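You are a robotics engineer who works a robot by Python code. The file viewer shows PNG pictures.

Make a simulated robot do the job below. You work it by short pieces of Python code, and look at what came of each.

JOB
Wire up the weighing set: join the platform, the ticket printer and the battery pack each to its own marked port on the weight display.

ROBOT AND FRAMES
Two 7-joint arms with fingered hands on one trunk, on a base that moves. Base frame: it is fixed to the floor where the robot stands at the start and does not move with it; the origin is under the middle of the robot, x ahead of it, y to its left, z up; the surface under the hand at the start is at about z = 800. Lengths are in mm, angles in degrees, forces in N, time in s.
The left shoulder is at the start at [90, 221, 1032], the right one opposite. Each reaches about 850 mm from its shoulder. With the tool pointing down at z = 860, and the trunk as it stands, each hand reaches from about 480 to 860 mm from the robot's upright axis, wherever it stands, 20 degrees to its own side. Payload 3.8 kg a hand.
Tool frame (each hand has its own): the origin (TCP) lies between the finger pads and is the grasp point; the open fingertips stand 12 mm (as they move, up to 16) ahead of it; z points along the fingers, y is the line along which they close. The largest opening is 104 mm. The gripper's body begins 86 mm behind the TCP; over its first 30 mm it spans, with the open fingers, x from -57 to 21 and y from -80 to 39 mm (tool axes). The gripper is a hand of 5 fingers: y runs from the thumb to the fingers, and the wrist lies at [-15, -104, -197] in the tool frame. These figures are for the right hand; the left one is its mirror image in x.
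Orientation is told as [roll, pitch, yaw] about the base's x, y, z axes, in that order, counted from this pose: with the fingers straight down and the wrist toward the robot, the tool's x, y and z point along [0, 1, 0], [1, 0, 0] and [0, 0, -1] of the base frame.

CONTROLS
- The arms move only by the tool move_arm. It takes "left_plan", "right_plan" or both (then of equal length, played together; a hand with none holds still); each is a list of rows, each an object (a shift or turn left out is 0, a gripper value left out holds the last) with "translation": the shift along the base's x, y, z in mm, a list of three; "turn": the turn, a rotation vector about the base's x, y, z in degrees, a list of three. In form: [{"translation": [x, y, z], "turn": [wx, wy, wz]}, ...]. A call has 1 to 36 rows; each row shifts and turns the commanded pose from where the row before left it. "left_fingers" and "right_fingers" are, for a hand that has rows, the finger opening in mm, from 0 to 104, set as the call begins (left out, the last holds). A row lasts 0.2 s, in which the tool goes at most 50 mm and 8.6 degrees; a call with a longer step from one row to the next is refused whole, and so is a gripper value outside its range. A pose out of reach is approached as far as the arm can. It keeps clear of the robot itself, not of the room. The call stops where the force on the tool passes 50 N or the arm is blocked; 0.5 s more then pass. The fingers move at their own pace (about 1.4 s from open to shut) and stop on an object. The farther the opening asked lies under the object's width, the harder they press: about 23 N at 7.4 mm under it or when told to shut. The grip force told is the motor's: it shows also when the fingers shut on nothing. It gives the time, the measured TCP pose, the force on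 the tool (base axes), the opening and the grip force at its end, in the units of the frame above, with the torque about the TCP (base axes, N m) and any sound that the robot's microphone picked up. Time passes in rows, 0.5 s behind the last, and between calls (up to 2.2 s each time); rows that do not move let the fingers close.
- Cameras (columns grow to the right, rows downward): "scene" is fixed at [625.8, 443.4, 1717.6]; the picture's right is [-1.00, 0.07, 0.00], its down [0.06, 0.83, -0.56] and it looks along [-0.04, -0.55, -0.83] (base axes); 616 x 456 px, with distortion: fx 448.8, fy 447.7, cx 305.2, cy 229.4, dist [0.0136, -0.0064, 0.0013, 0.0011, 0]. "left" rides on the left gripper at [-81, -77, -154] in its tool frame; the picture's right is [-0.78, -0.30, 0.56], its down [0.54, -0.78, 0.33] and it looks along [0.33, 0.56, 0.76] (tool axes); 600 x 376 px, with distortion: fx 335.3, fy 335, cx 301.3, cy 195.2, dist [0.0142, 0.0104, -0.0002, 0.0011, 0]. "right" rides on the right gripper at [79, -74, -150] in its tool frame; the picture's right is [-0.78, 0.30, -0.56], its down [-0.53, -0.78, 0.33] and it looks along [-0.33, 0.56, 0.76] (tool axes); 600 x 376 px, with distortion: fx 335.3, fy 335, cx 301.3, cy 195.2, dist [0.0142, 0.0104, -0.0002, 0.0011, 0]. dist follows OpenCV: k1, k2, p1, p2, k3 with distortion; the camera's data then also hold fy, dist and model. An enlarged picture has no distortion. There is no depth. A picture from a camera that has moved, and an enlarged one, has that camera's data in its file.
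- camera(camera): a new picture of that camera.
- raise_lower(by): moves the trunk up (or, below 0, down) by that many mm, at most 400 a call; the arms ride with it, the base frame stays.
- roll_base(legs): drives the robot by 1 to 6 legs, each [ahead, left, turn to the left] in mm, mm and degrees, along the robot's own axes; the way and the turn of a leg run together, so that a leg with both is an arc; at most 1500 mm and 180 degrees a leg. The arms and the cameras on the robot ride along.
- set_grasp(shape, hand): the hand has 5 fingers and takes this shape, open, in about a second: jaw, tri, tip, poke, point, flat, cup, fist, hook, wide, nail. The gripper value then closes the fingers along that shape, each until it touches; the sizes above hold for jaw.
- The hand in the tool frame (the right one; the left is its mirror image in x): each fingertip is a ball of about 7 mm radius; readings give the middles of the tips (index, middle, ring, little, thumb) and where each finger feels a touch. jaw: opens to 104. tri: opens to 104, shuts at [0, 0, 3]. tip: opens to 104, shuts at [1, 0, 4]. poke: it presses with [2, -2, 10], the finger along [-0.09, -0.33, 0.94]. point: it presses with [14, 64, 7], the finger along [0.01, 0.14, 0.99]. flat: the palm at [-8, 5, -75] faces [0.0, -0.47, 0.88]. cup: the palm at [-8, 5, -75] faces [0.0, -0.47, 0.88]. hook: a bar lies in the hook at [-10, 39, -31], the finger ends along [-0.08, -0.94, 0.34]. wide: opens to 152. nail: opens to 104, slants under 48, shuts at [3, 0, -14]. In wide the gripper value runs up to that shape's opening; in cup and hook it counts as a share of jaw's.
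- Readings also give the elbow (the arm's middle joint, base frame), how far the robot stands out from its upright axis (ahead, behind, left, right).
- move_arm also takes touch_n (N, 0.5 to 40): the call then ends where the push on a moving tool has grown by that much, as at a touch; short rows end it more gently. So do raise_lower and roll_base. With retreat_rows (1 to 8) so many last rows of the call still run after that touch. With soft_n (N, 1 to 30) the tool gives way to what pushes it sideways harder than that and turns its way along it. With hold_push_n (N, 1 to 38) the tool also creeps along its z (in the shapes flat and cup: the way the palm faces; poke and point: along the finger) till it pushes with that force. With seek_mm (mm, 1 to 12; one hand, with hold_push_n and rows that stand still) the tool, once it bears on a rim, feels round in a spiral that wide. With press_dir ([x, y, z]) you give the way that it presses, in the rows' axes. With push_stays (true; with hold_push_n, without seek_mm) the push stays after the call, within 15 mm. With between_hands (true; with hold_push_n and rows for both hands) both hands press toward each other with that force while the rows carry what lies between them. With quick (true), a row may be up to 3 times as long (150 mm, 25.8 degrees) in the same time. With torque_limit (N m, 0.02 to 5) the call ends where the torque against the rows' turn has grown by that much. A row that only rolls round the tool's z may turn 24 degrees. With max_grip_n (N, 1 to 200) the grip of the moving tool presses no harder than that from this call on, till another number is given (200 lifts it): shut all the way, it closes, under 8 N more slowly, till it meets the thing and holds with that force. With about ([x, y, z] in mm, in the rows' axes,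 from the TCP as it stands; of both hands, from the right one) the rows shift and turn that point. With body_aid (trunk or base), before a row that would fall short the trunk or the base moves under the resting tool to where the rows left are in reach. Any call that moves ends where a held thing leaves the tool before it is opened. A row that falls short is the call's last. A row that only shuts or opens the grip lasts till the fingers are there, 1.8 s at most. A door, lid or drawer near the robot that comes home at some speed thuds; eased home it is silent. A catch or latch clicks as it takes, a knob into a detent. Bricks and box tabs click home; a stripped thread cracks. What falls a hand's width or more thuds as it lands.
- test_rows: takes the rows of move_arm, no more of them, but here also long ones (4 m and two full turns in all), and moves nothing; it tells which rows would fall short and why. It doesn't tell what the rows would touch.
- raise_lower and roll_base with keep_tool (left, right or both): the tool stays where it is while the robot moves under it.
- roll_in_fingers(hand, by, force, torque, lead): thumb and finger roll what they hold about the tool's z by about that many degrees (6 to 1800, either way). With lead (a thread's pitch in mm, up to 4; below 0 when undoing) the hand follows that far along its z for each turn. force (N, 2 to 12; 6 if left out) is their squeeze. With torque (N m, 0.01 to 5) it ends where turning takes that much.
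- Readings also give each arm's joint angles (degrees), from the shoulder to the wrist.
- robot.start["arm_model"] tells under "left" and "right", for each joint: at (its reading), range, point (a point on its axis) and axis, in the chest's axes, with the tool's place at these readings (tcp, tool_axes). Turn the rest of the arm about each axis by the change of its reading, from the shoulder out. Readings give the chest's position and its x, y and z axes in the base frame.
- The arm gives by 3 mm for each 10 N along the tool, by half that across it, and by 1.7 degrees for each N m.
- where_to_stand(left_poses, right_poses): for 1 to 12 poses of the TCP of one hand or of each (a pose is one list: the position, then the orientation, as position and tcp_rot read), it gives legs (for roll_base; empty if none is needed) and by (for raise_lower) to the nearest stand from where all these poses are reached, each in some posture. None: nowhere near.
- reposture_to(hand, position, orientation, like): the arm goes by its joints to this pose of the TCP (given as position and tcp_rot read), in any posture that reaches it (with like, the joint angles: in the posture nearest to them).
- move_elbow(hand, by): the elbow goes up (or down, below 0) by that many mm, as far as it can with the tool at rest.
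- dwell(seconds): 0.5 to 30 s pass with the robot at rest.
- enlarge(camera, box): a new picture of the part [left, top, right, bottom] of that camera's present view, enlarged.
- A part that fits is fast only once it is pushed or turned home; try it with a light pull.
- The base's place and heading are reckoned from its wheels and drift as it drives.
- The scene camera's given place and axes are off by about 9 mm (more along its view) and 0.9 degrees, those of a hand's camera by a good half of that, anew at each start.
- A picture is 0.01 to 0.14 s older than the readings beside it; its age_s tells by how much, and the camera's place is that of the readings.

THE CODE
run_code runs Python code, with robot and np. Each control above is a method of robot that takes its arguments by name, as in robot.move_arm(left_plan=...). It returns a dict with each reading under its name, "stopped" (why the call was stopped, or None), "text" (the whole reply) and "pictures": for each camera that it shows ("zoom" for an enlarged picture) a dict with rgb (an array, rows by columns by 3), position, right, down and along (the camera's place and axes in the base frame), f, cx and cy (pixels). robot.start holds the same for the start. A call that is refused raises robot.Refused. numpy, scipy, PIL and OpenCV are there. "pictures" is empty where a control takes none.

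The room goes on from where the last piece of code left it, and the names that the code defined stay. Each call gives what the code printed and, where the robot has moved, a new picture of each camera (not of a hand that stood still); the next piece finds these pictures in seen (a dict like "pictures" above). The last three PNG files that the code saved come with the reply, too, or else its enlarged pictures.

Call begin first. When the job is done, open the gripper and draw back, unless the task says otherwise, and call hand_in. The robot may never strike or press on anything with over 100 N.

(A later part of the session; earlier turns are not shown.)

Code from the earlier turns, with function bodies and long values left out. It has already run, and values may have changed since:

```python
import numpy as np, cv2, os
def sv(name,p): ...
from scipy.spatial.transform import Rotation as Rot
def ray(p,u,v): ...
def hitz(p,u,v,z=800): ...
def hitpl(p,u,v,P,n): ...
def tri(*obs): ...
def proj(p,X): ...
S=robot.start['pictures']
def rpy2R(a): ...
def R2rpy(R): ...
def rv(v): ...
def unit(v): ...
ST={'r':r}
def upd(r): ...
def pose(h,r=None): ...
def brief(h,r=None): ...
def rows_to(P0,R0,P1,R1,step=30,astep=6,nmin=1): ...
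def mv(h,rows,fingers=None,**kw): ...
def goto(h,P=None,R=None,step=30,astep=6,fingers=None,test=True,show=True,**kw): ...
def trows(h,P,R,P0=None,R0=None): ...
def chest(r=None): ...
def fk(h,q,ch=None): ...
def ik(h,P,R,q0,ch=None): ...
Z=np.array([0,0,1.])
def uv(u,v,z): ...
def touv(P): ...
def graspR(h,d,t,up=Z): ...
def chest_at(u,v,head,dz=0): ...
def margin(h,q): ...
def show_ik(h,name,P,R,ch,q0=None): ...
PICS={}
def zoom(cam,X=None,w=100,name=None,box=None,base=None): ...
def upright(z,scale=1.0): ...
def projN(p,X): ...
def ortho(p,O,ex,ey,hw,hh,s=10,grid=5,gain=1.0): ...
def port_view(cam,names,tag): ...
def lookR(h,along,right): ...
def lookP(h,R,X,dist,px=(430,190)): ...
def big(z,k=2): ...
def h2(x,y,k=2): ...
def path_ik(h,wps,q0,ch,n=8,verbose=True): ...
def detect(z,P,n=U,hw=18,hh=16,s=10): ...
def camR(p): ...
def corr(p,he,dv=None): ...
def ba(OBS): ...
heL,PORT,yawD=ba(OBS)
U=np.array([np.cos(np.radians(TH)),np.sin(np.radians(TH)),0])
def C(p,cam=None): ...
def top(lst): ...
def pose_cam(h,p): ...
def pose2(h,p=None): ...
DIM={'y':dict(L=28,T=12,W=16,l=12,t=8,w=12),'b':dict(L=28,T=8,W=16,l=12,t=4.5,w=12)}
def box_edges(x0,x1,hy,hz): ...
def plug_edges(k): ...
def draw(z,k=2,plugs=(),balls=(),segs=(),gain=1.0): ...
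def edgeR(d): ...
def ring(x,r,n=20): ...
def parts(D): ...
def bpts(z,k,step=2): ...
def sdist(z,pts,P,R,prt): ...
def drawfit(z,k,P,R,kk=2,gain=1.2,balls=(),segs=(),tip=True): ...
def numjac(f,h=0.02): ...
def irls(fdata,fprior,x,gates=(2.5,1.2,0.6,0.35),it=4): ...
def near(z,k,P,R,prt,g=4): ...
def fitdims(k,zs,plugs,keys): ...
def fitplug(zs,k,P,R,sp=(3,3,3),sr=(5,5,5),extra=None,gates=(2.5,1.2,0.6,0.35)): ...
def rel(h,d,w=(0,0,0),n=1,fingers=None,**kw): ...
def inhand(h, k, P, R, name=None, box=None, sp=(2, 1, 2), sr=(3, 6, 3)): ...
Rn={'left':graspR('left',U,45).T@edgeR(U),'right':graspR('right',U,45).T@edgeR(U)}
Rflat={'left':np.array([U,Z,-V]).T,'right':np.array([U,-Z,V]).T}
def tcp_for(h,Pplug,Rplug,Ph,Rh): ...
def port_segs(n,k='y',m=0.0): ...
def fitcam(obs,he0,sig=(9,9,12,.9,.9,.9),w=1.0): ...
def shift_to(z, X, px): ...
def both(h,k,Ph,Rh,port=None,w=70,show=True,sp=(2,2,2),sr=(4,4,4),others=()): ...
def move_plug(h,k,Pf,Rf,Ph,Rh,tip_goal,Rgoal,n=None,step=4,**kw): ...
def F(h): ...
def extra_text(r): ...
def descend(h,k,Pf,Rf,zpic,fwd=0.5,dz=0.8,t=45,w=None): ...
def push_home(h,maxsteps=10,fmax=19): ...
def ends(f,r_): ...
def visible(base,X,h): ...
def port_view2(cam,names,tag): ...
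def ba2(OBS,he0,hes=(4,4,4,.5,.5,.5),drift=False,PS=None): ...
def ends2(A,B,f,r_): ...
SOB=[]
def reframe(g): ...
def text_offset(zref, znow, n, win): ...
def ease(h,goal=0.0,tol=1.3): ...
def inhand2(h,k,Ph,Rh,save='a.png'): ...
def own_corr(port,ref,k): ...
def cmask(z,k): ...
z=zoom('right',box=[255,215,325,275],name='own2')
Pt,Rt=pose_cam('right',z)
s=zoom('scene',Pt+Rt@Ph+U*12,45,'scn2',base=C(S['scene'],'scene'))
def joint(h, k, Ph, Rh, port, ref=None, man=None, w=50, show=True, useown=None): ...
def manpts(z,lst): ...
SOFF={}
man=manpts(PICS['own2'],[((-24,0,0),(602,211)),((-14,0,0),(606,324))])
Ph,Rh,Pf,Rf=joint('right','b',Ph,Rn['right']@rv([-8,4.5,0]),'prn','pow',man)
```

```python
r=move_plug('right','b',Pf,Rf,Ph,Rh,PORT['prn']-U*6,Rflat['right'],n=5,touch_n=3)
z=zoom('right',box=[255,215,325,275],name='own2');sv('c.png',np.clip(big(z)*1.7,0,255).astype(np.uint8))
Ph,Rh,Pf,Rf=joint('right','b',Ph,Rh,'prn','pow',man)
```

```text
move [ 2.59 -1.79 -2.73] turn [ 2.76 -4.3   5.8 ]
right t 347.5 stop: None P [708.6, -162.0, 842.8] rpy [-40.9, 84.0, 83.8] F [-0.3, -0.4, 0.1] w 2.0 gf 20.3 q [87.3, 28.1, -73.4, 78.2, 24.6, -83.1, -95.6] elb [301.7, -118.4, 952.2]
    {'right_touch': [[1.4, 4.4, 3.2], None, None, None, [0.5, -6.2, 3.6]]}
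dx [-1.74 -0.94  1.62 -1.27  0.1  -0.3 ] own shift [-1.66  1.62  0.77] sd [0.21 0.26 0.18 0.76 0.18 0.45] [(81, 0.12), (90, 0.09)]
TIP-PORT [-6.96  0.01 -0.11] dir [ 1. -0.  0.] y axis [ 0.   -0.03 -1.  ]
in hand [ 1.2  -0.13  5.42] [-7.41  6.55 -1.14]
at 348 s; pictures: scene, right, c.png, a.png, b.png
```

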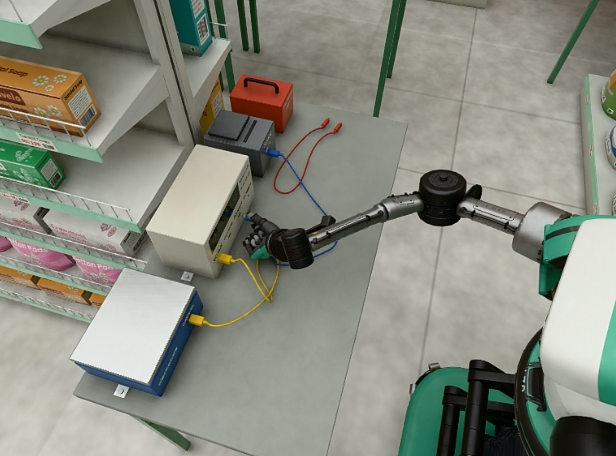

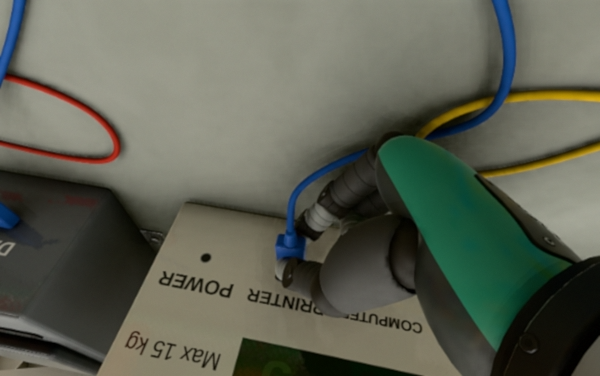

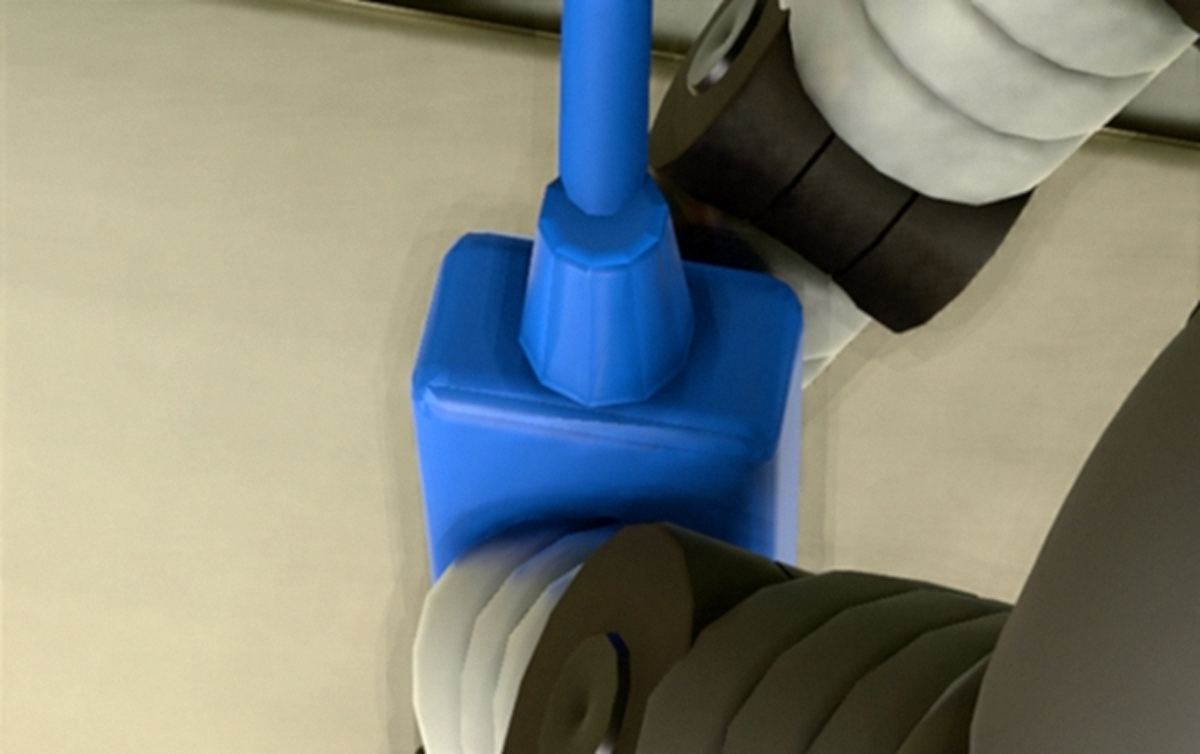

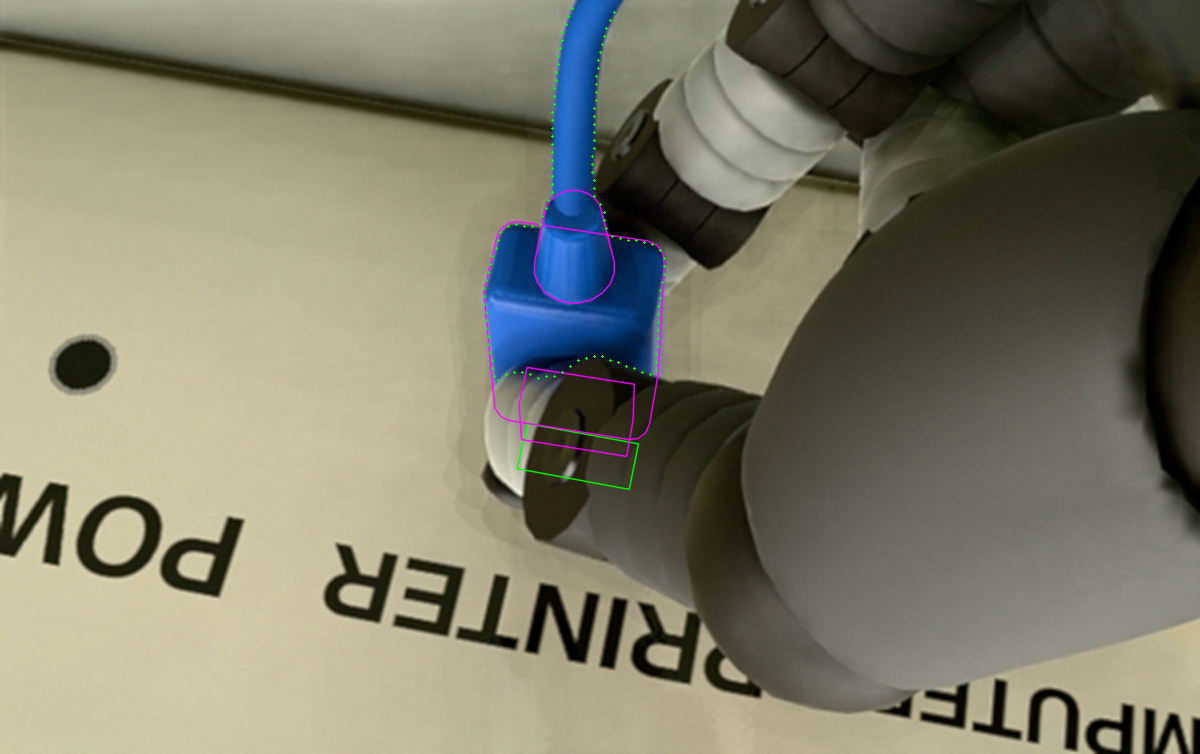

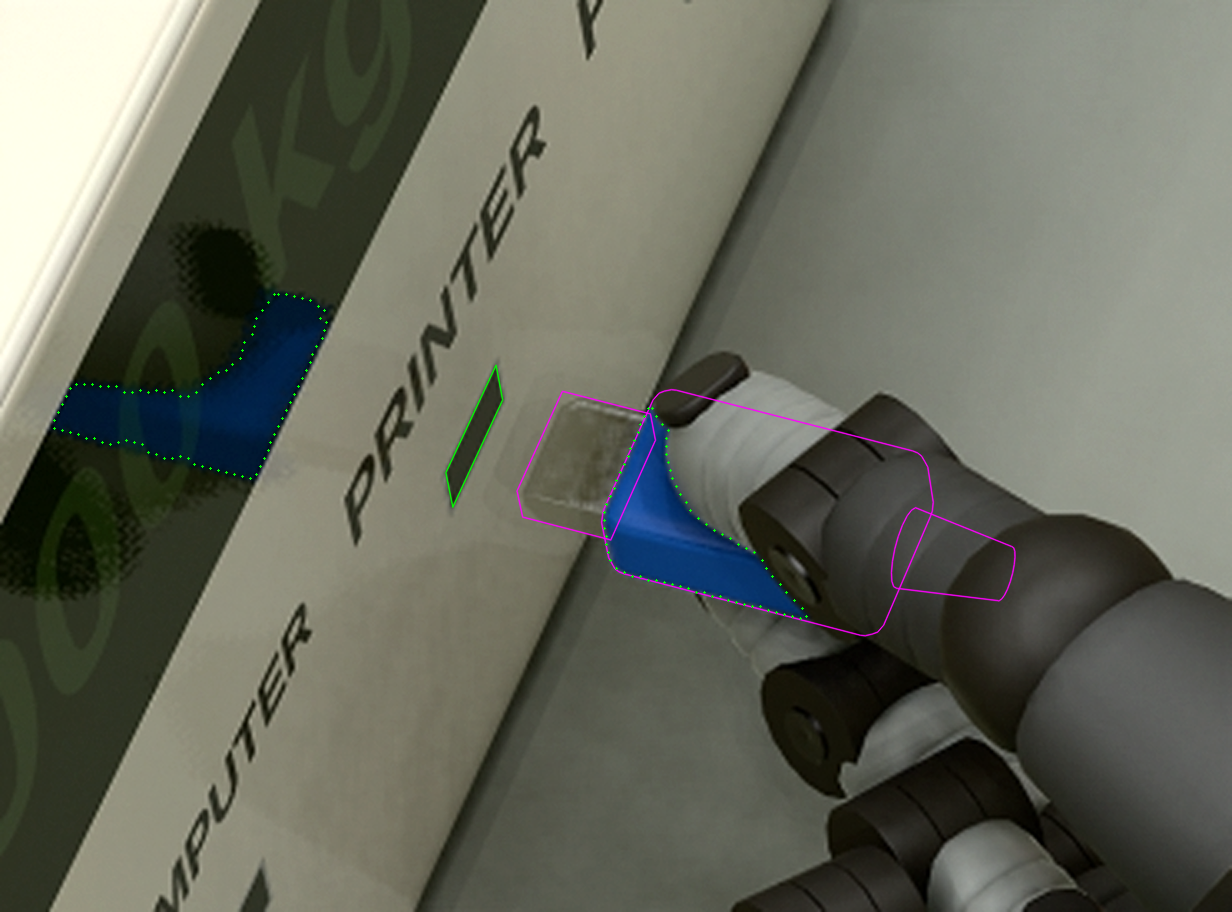

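```python
r=rel('right',U*6,n=6,touch_n=2.5);brief('right')
Ph,Rh,Pf,Rf=joint('right','b',Ph,Rh,'prn','pow',man)
```

```text
right t 349.3 stop: None P [715.7, -164.0, 843.8] rpy [-40.8, 84.0, 83.7] F [-0.2, 0.4, 0.5] w 1.8 gf 19.9 q [87.6, 27.2, -73.4, 76.0, 24.7, -82.1, -96.3] elb [302.8, -116.9, 955.3]
    {'right_touch': [[1.8, 3.6, 4.5], None, None, None, [1.7, -5.8, 3.4]]}
dx [-1.38  0.23  1.03  2.37  1.66  0.5 ] own shift [ 0.14  1.42 -0.87] sd [0.21 0.29 0.2  0.88 0.19 0.57] [(58, 0.15), (80, 0.19)]
TIP-PORT [-1.59 -2.02  0.09] dir [ 1.   -0.03 -0.  ] y axis [-0.    0.01 -1.  ]
in hand [ 2.36 -0.74  4.37] [-4.99  8.21 -0.88]
at 350 s; pictures: scene, right, a.png, b.png
```

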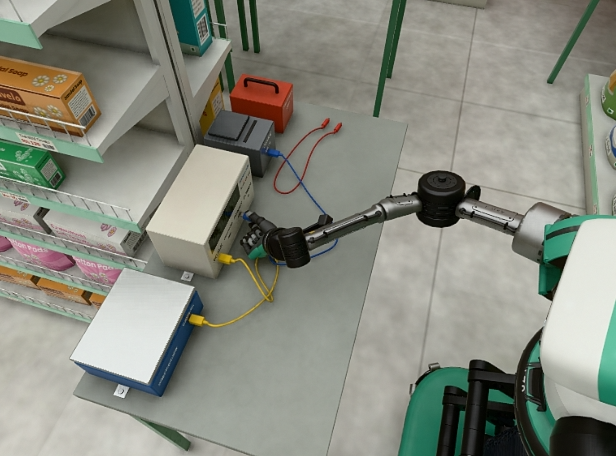

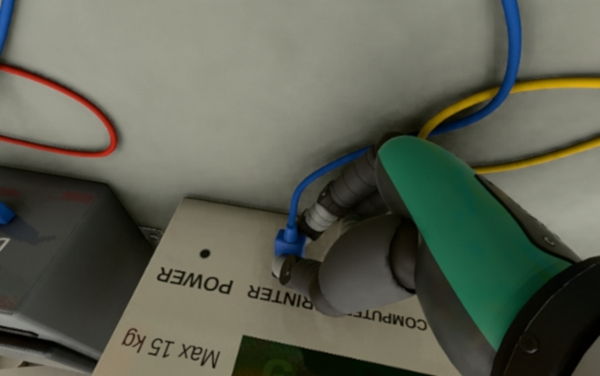

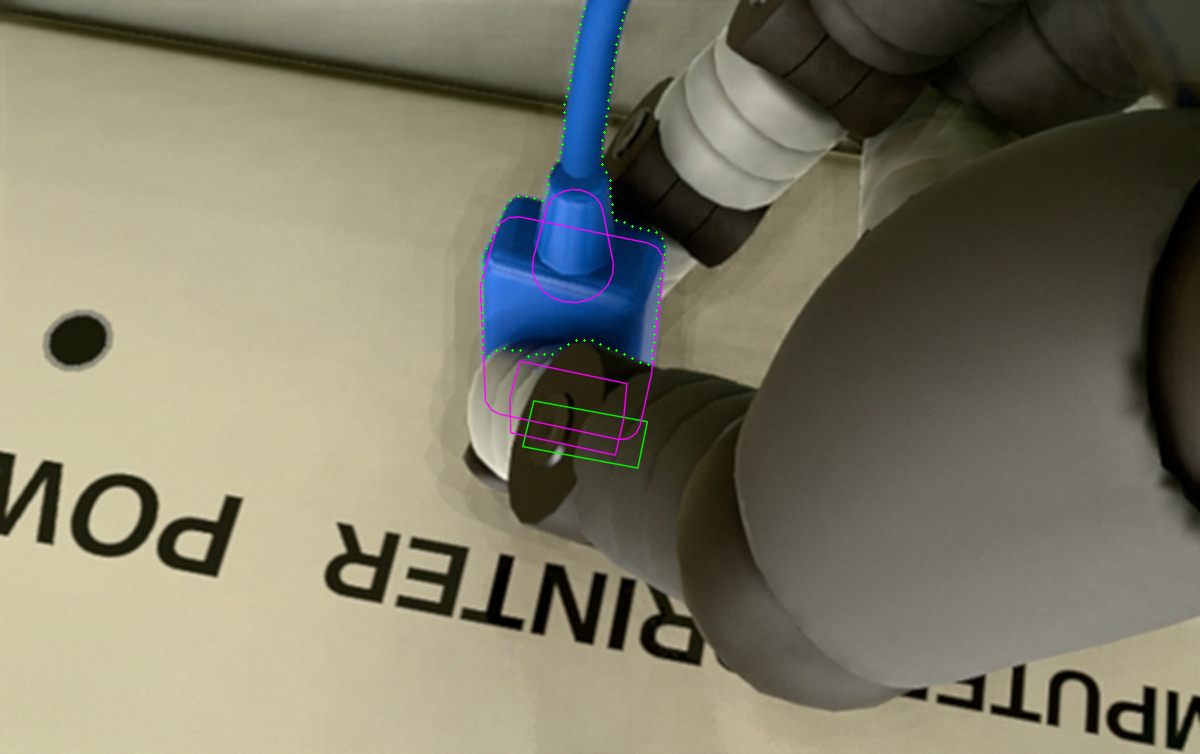

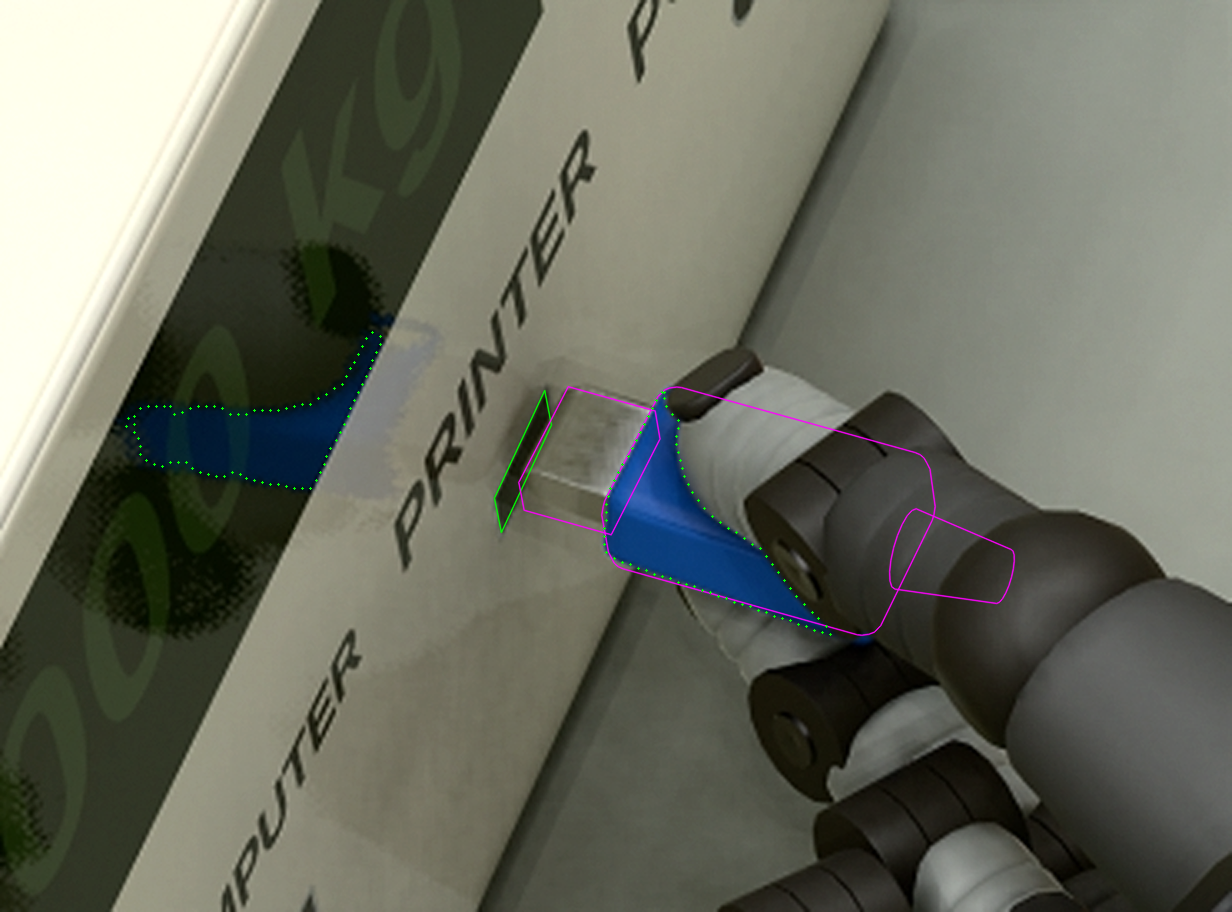

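```python
r=rel('right',-U*8+Z*2,n=4)
r=mv('right',[{}]*5,fingers=0,max_grip_n=200);brief('right')
ims=[]
for i,d in enumerate([-U*3,U*3,-U*3,U*3]):
    r=rel('right',d,n=4);z=zoom('right',box=[255,215,325,275],name='own2');ims.append(np.clip(z['rgb']*1.7,0,255).astype(np.uint8)[:,150:450]);print(r['right_grasp_force'],r['right_fingertips'][0],r['right_fingertips'][4])
sv('a.png',np.hstack(ims));sv('c.png',np.clip(big(z)*1.7,0,255).astype(np.uint8))
```

```text
right t 351.9 stop: None P [706.5, -160.7, 846.7] rpy [-41.1, 84.0, 83.6] F [-0.2, -0.04, -0.32] w 1.6 gf 23.0 q [87.3, 28.6, -73.2, 79.3, 24.7, -83.7, -95.7] elb [300.7, -119.7, 954.0]
    {'right_touch': [[0.5, 3.1, 4.3], None, None, None, [3.0, -6.2, 2.7]]}
23.2 [1.0, 7.4, 5.4] [0.5, -10.9, 2.1]
23.1 [1.0, 7.4, 5.4] [0.5, -10.9, 2.1]
23.0 [1.0, 7.4, 5.4] [0.5, -10.9, 2.1]
23.3 [1.0, 7.4, 5.4] [0.5, -10.9, 2.1]
at 357 s; pictures: scene, right, a.png, c.png
```

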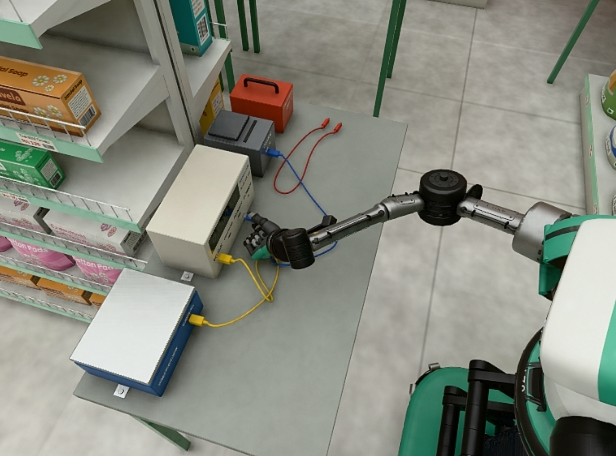

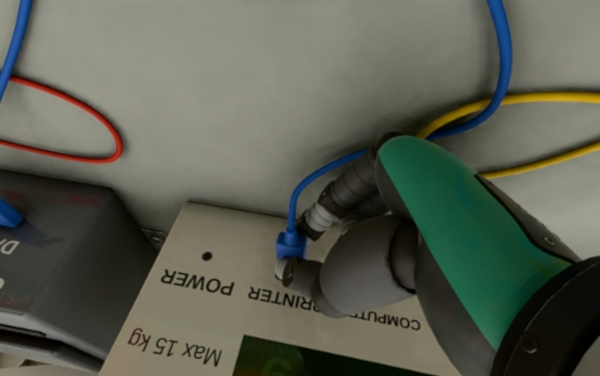

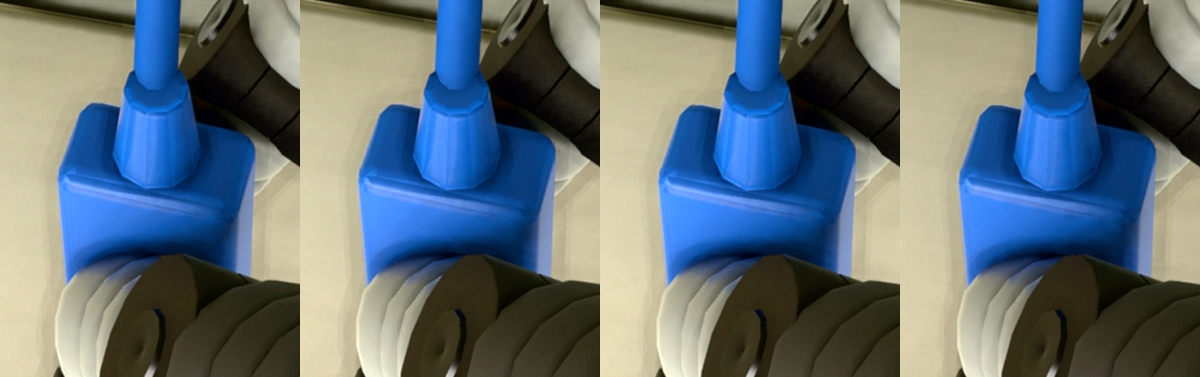

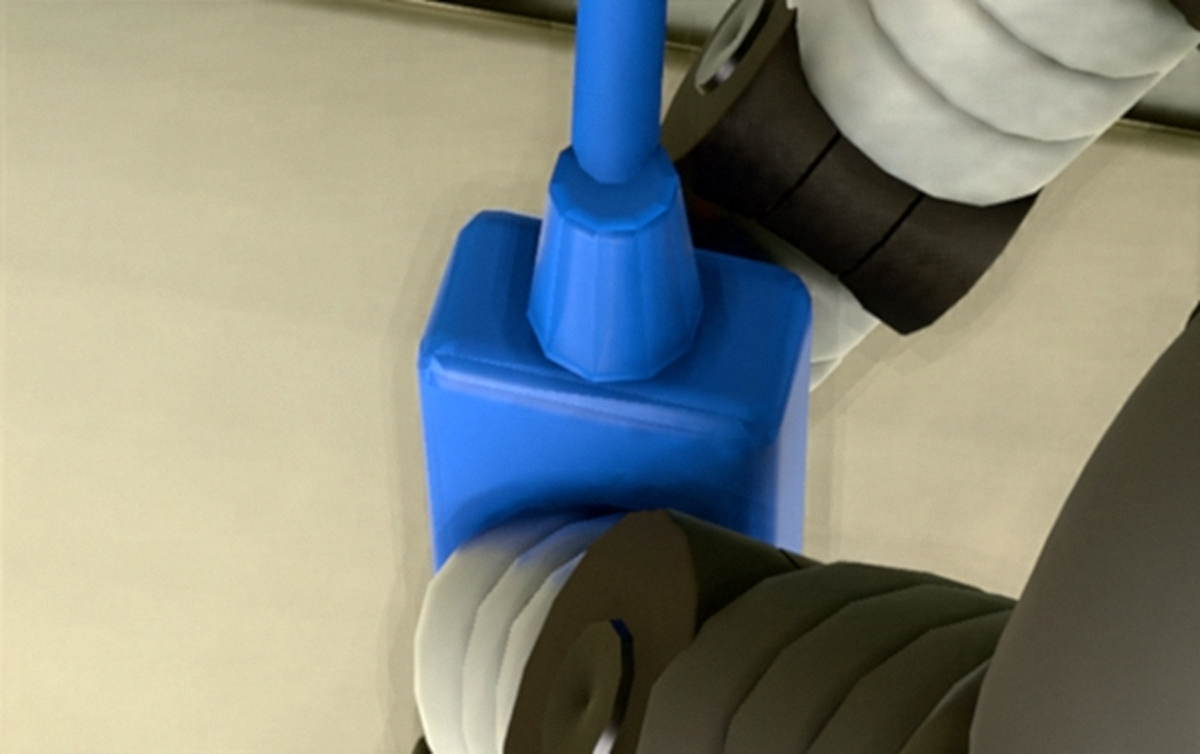

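```python
man=manpts(PICS['own2'],[((-24,0,0),(614,179)),((-14,0,0),(615,299))])
Ph,Rh,Pf,Rf=joint('right','b',Ph,Rn['right']@rv([-3,7,-4]),'prn','pow',man,show=False)
r=move_plug('right','b',Pf,Rf,Ph,Rh,PORT['prn']-U*4,Rflat['right'],n=5)
z=zoom('right',box=[255,215,325,275],name='own3');print('change in hand',np.abs(z['rgb'][100:260,205:400].astype(float)-PICS['own2']['rgb'][100:260,205:400]).mean())
Ph,Rh,Pf,Rf=joint('right','b',Ph,Rh,'prn','pow',man)
```

```text
dx [ 0.45  0.16  2.33  0.75 -0.92 -0.2 ] own shift [-0.98  1.74  1.15] sd [0.2  0.26 0.19 0.92 0.21 0.47] [(80, 0.11), (93, 0.09)]
TIP-PORT [-9.21  0.65  2.72] dir [ 1.   -0.    0.05] y axis [ 0.05  0.07 -1.  ]
in hand [1.1  0.45 5.31] [-2.3   6.05 -4.22]
move [ 5.24 -0.61 -1.6 ] turn [-3.8   2.96 -0.06]
right t 358.3 stop: None P [712.4, -161.7, 845.1] rpy [8.5, 85.0, 132.9] F [-0.1, -0.2, -0.2] w 1.5 gf 23.2 q [88.5, 25.9, -74.4, 75.0, 25.0, -85.4, -99.2] elb [308.4, -112.0, 955.8]
    {'right_touch': [[0.9, 4.1, 4.7], None, None, None, [0.8, -6.5, 3.4]]}
change in hand 2.3218910256410257
dx [-0.98 -0.85  1.05  0.05  0.12  0.23] own shift [-1.03  1.08  0.95] sd [0.21 0.29 0.2  0.97 0.22 0.52] [(78, 0.12), (83, 0.09)]
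TIP-PORT [-4.76 -0.12  0.35] dir [ 1. -0. -0.] y axis [-0.  0. -1.]
in hand [1.09 0.54 5.38] [-2.23  6.17 -4.  ]
at 358 s; pictures: scene, right, a.png, b.png
```

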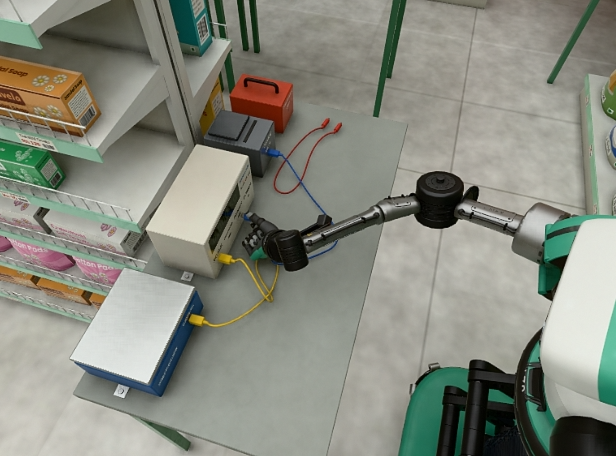

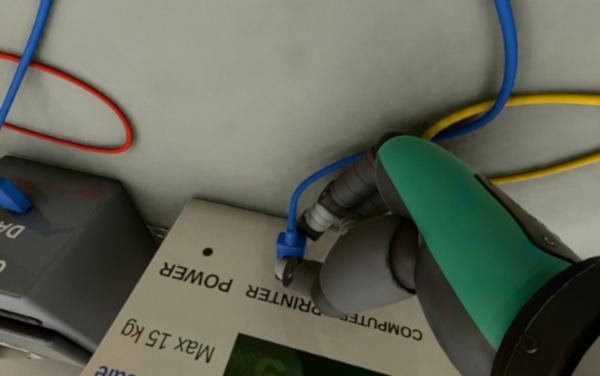

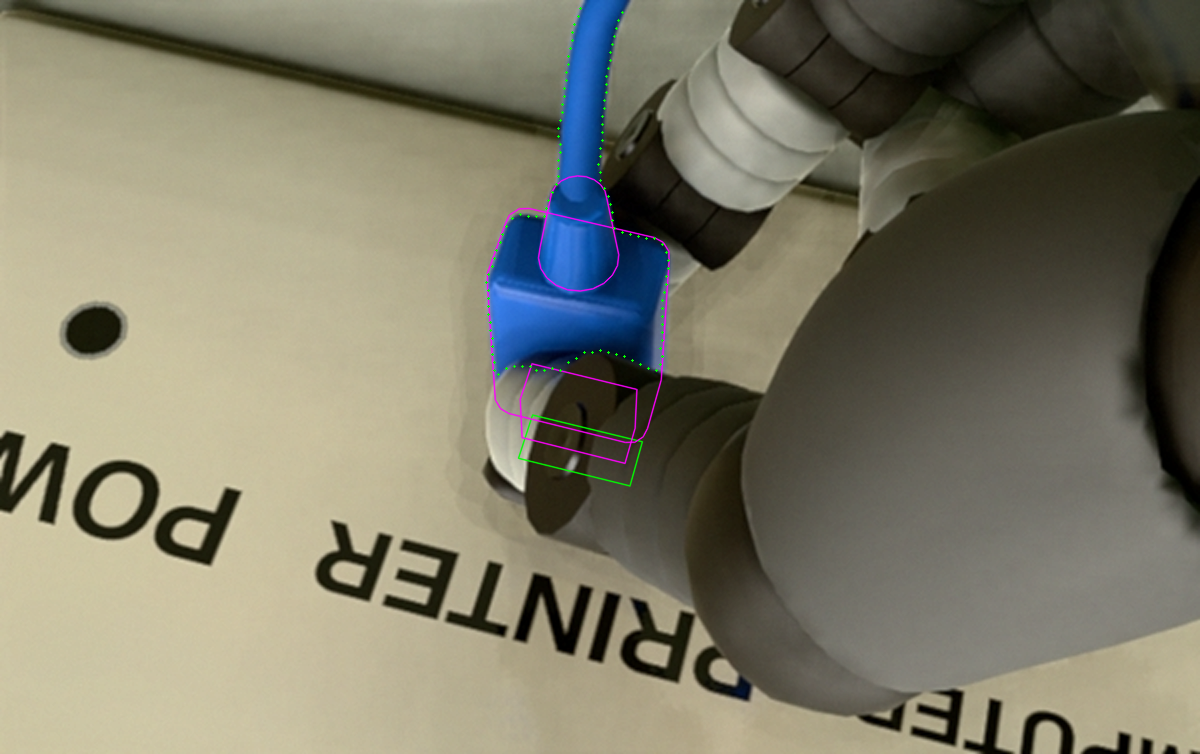

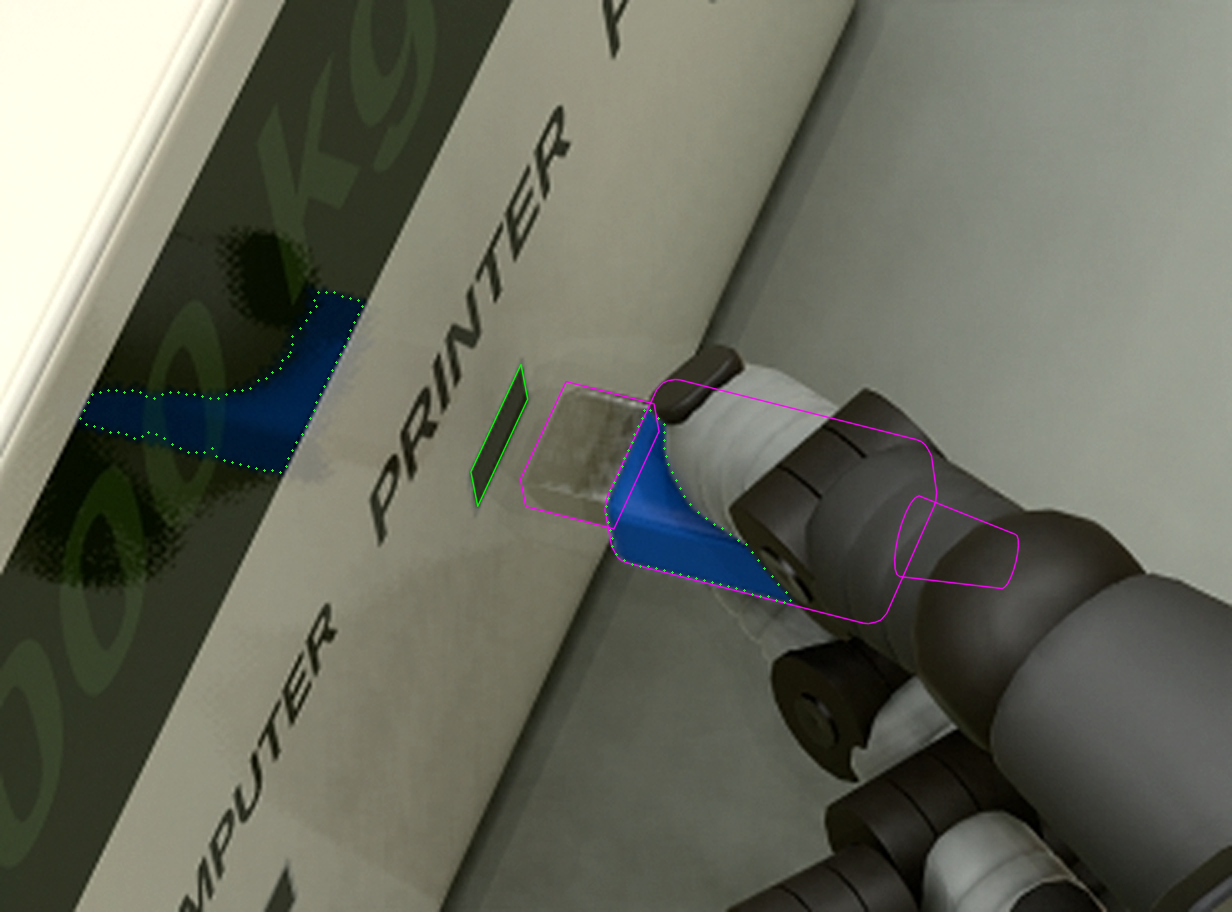

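```python
def chg():
    z=zoom('right',box=[255,215,325,275],name='own3');a=cmask(z,'b')[90:260];b=cmask(PICS['own2'],'b')[90:260];return int((a!=b).sum())
r=rel('right',U*3.3-Z*0.3,n=4);print(F('right'),'changed px',chg())
Ph,Rh,Pf,Rf=joint('right','b',Ph,Rh,'prn','pow',man)
```

```text
[-0.82 -0.08  0.2 ] changed px 3816
dx [-0.94  1.03  1.6  11.93 -0.25  2.33] own shift [-2.72  1.83  0.93] sd [0.22 0.24 0.2  0.76 0.19 0.32] [(60, 0.15), (61, 0.22)]
TIP-PORT [-0.    0.1  -3.02] dir [ 1.    0.01 -0.04] y axis [-0.04  0.21 -0.98]
in hand [0.2  2.35 7.11] [ 9.8   5.52 -2.29]
at 360 s; pictures: scene, right, a.png, b.png
```

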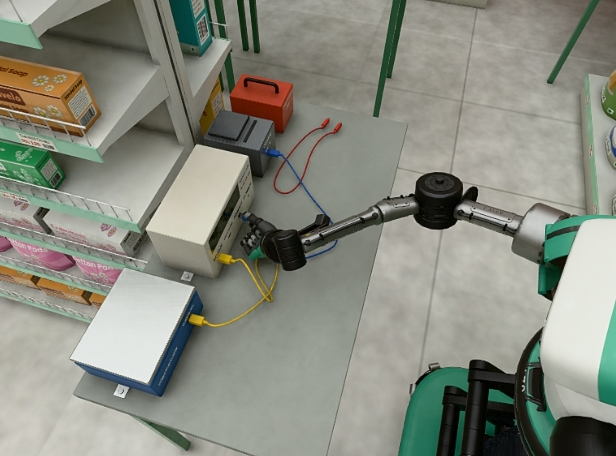

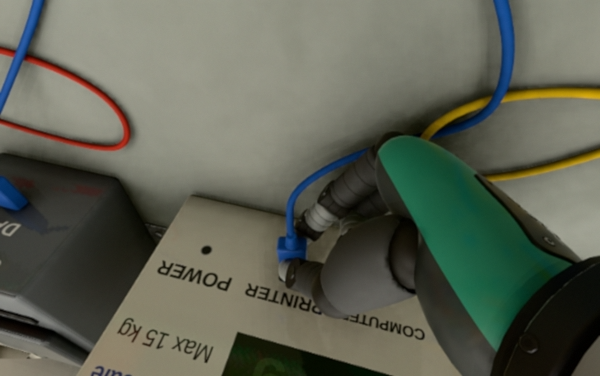

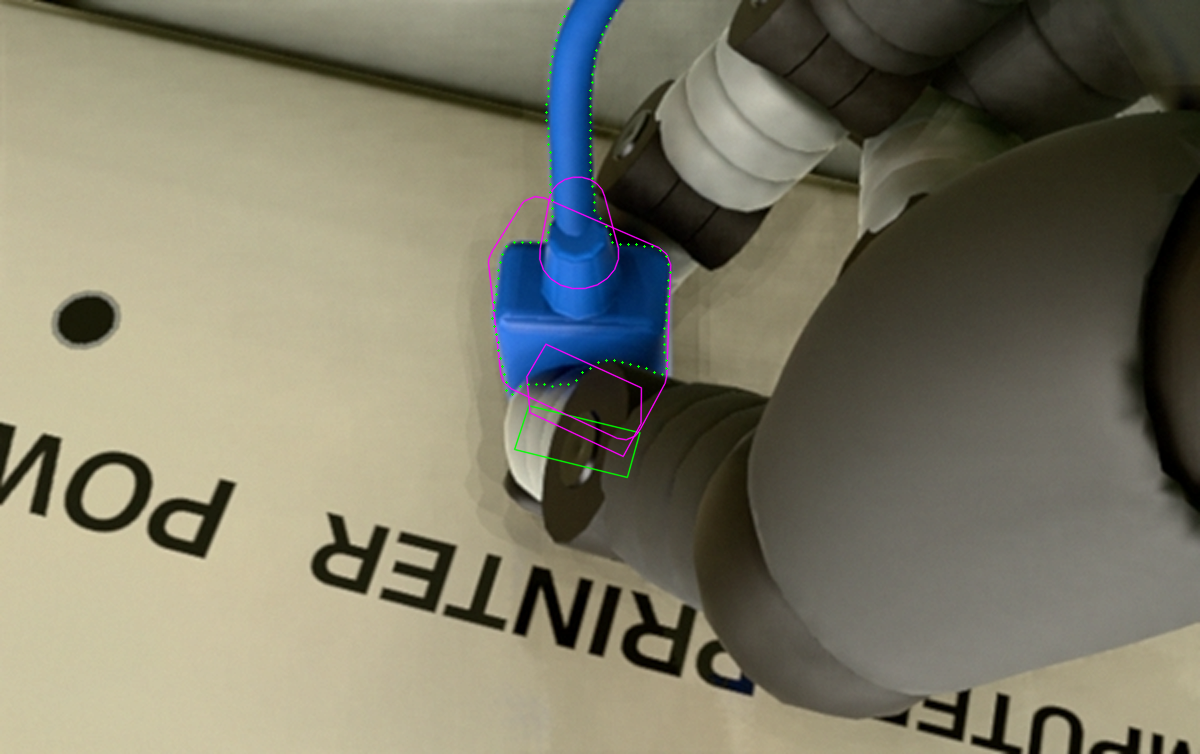

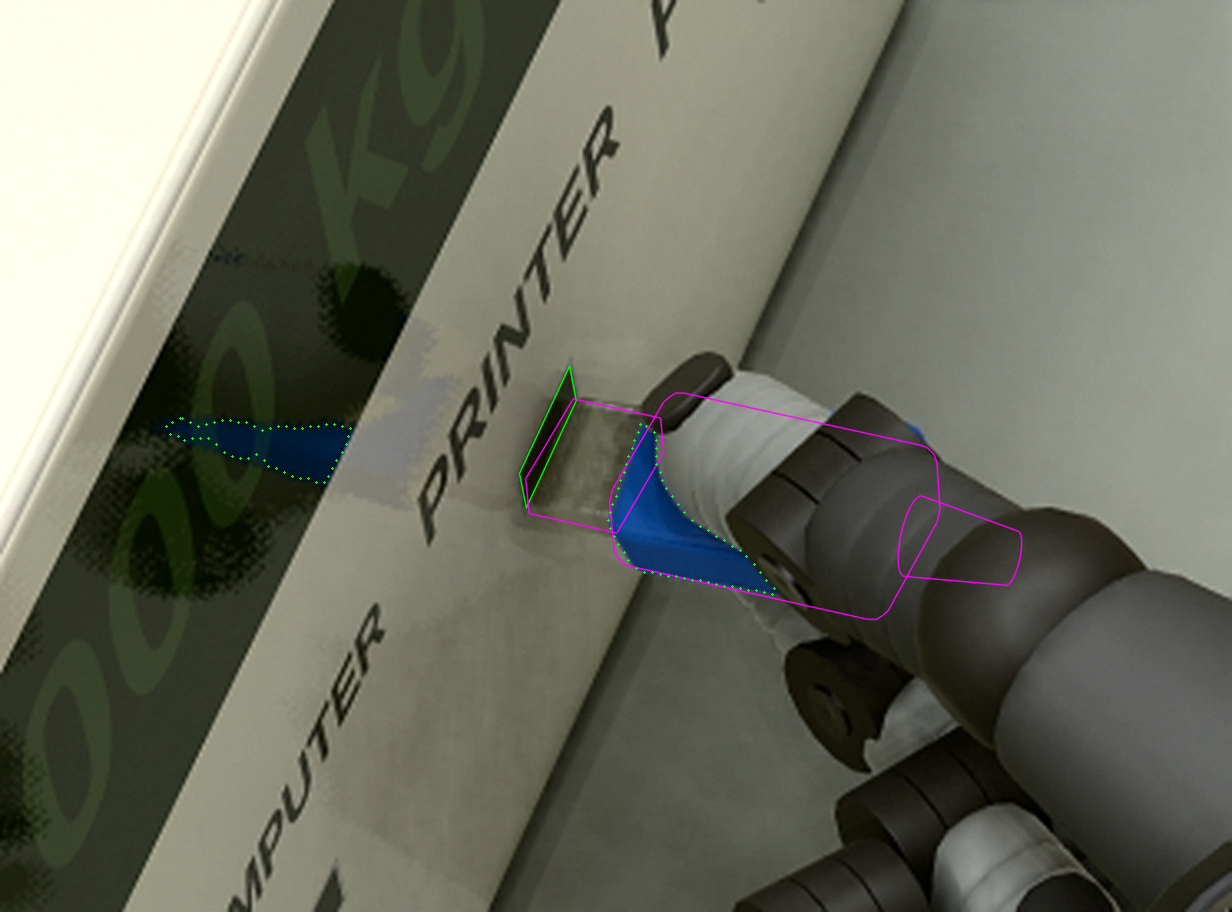

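```python
print(ST['r']['right_touch'],ST['r']['right_fingertips'])
z=zoom('scene',PORT['prn'],35,base=C(S['scene'],'scene'));sv('b.png',np.clip(big(z)*1.3,0,255).astype(np.uint8))
ims=[];prev=None
def snap_():
    global prev
    z=zoom('right',box=[255,215,325,275],name='own3');m=cmask(z,'b')[90:260];c=None if prev is None else int((m!=prev).sum());prev=m
    ims.append(np.clip(z['rgb']*1.7,0,255).astype(np.uint8)[40:330,180:430]);return c
snap_()
r=rel('right',-U*7,n=5);print('back',snap_(),r['right_touch'])
for i in range(8):
    r=rel('right',U*(2 if i%2 else -2),n=8);print(r['t'],snap_(),r['right_grasp_force'],r['right_grip_width'],r['right_touch'])
sv('a.png',np.vstack([np.hstack(ims[:5]),np.hstack(ims[5:])]))
```

```text
[[1.1, 4.0, 4.0], None, None, None, [-0.4, -5.9, 2.3]] [[0.9, 6.8, 4.3], [-8.2, -1.7, -59.2], [-25.1, -3.9, -65.7], [-36.8, -5.7, -70.6], [-1.0, -10.7, 2.1]]
back 890 [[1.2, 4.1, 4.5], None, None, None, [-0.4, -6.7, 3.5]]
364.0 5957 23.3 1.4 [[2.7, 3.1, 3.2], None, None, None, [1.8, -5.5, 3.2]]
365.8 5520 23.2 1.4 [[1.7, 4.2, 4.3], None, None, None, [0.6, -6.3, 2.2]]
368.6 3962 22.7 1.5 [[0.5, 4.0, 4.5], None, None, None, [0.1, -5.7, 3.3]]
370.7 1796 22.4 1.4 [[2.2, 3.3, 4.0], None, None, None, [2.5, -6.2, 3.1]]
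372.8 1156 22.8 1.4 [[2.7, 2.7, 3.8], None, None, None, [2.4, -6.8, 2.7]]
374.6 6236 23.4 1.3 [[0.9, 3.7, 4.3], None, None, None, [-0.9, -6.0, 3.1]]
376.7 7275 22.8 1.8 [[2.2, 3.2, 4.0], None, None, None, [1.7, -6.9, 3.0]]
378.6 4391 23.2 1.4 [[0.9, 4.3, 4.0], None, None, None, [0.4, -6.2, 2.7]]
at 379 s; pictures: scene, right, b.png, a.png
```

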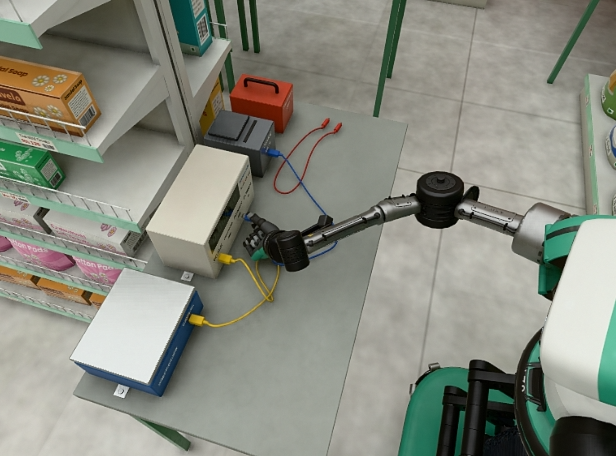

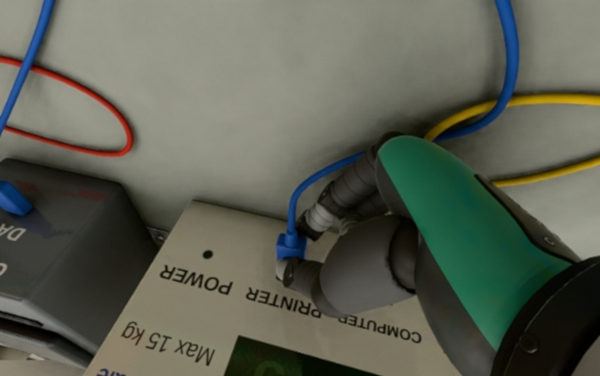

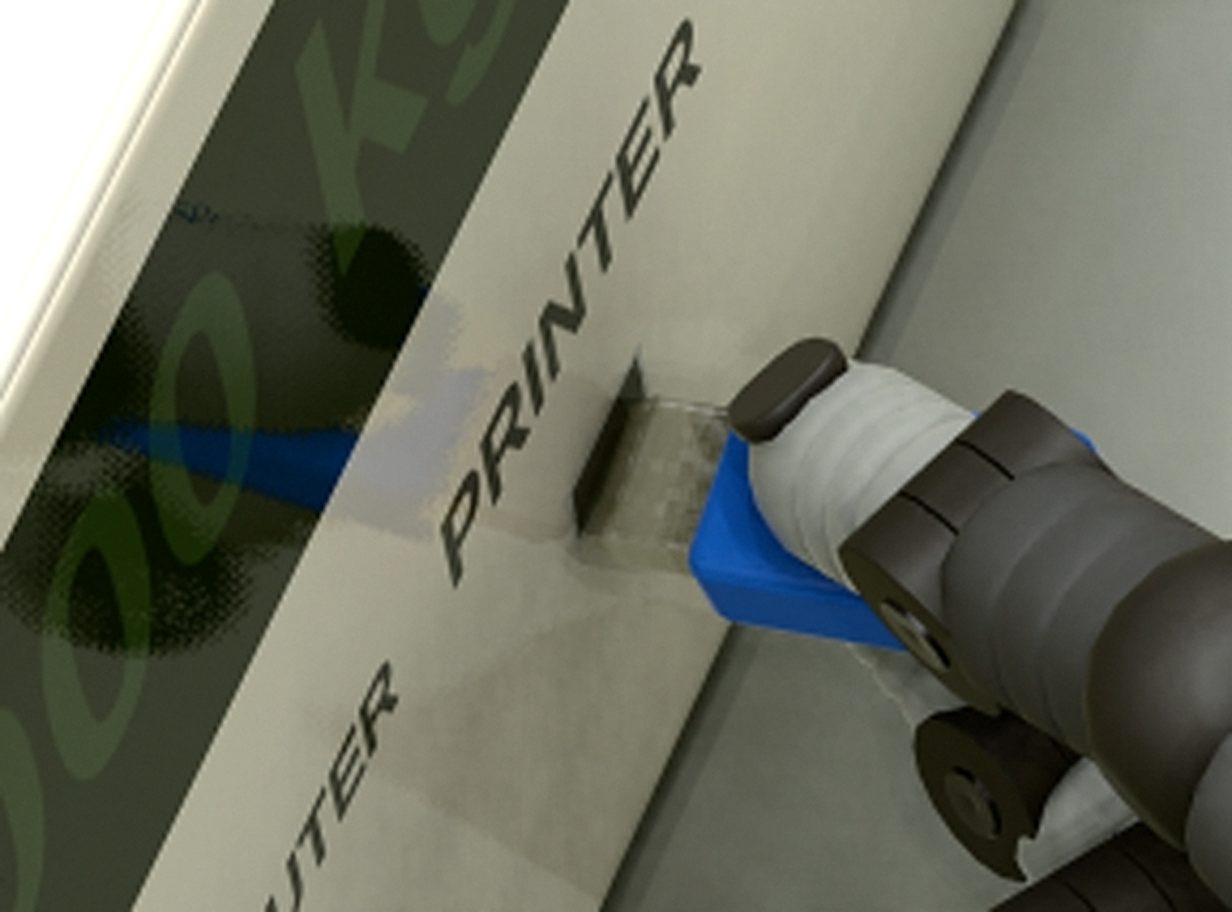

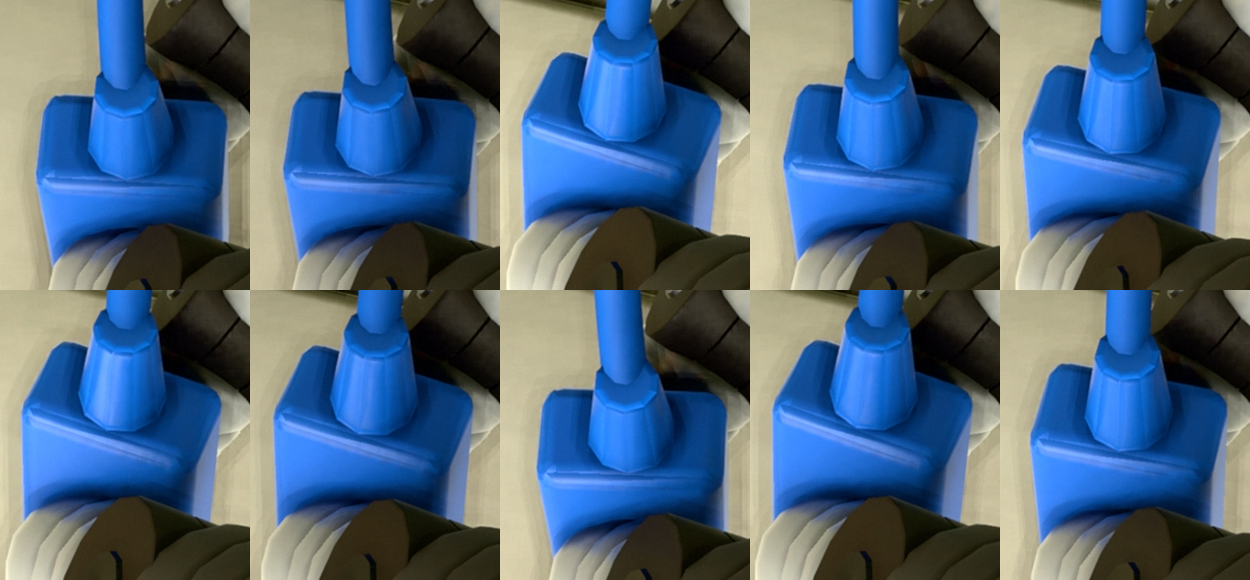

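```python
r=mv('right',[{}]*6,fingers=0,max_grip_n=8)
ims=[];prev=None;snap_()
for i in range(9):
    r=rel('right',U*(2 if i%2 else -2),n=8);print(r['t'],snap_(),r['right_grasp_force'],r['right_grip_width'],r['right_touch'])
sv('a.png',np.vstack([np.hstack(ims[:5]),np.hstack(ims[5:])]))
sv('c.png',np.clip(big(PICS['own3'])*1.7,0,255).astype(np.uint8))
```

```text
382.3 906 8.2 3.0 [[0.7, 3.1, 3.5], None, None, None, [-1.4, -7.1, 3.2]]
384.1 387 7.3 3.0 [[-0.8, 2.7, 4.4], None, None, None, [-0.8, -6.5, 2.8]]
386.0 1386 7.2 3.0 [[-0.4, 3.0, 4.1], None, None, None, [-0.3, -7.7, 3.6]]
387.7 625 8.5 3.0 [[-0.3, 3.4, 3.6], None, None, None, [-0.9, -7.5, 2.9]]
389.4 303 8.0 3.0 [[0.6, 2.3, 4.1], None, None, None, [-0.6, -6.7, 2.6]]
391.1 478 7.9 3.0 [[0.7, 3.4, 4.3], None, None, None, [-0.8, -6.9, 3.1]]
393.1 117 8.0 3.0 [[0.1, 3.6, 3.9], None, None, None, [-0.8, -6.4, 2.6]]
394.7 150 8.1 3.0 [[0.3, 3.2, 4.0], None, None, None, [-0.8, -6.3, 3.1]]
396.4 3287 7.9 1.9 [[0.7, 3.0, 3.8], None, None, None, [0.1, -7.1, 4.7]]
at 396 s; pictures: scene, a.png, c.png
```

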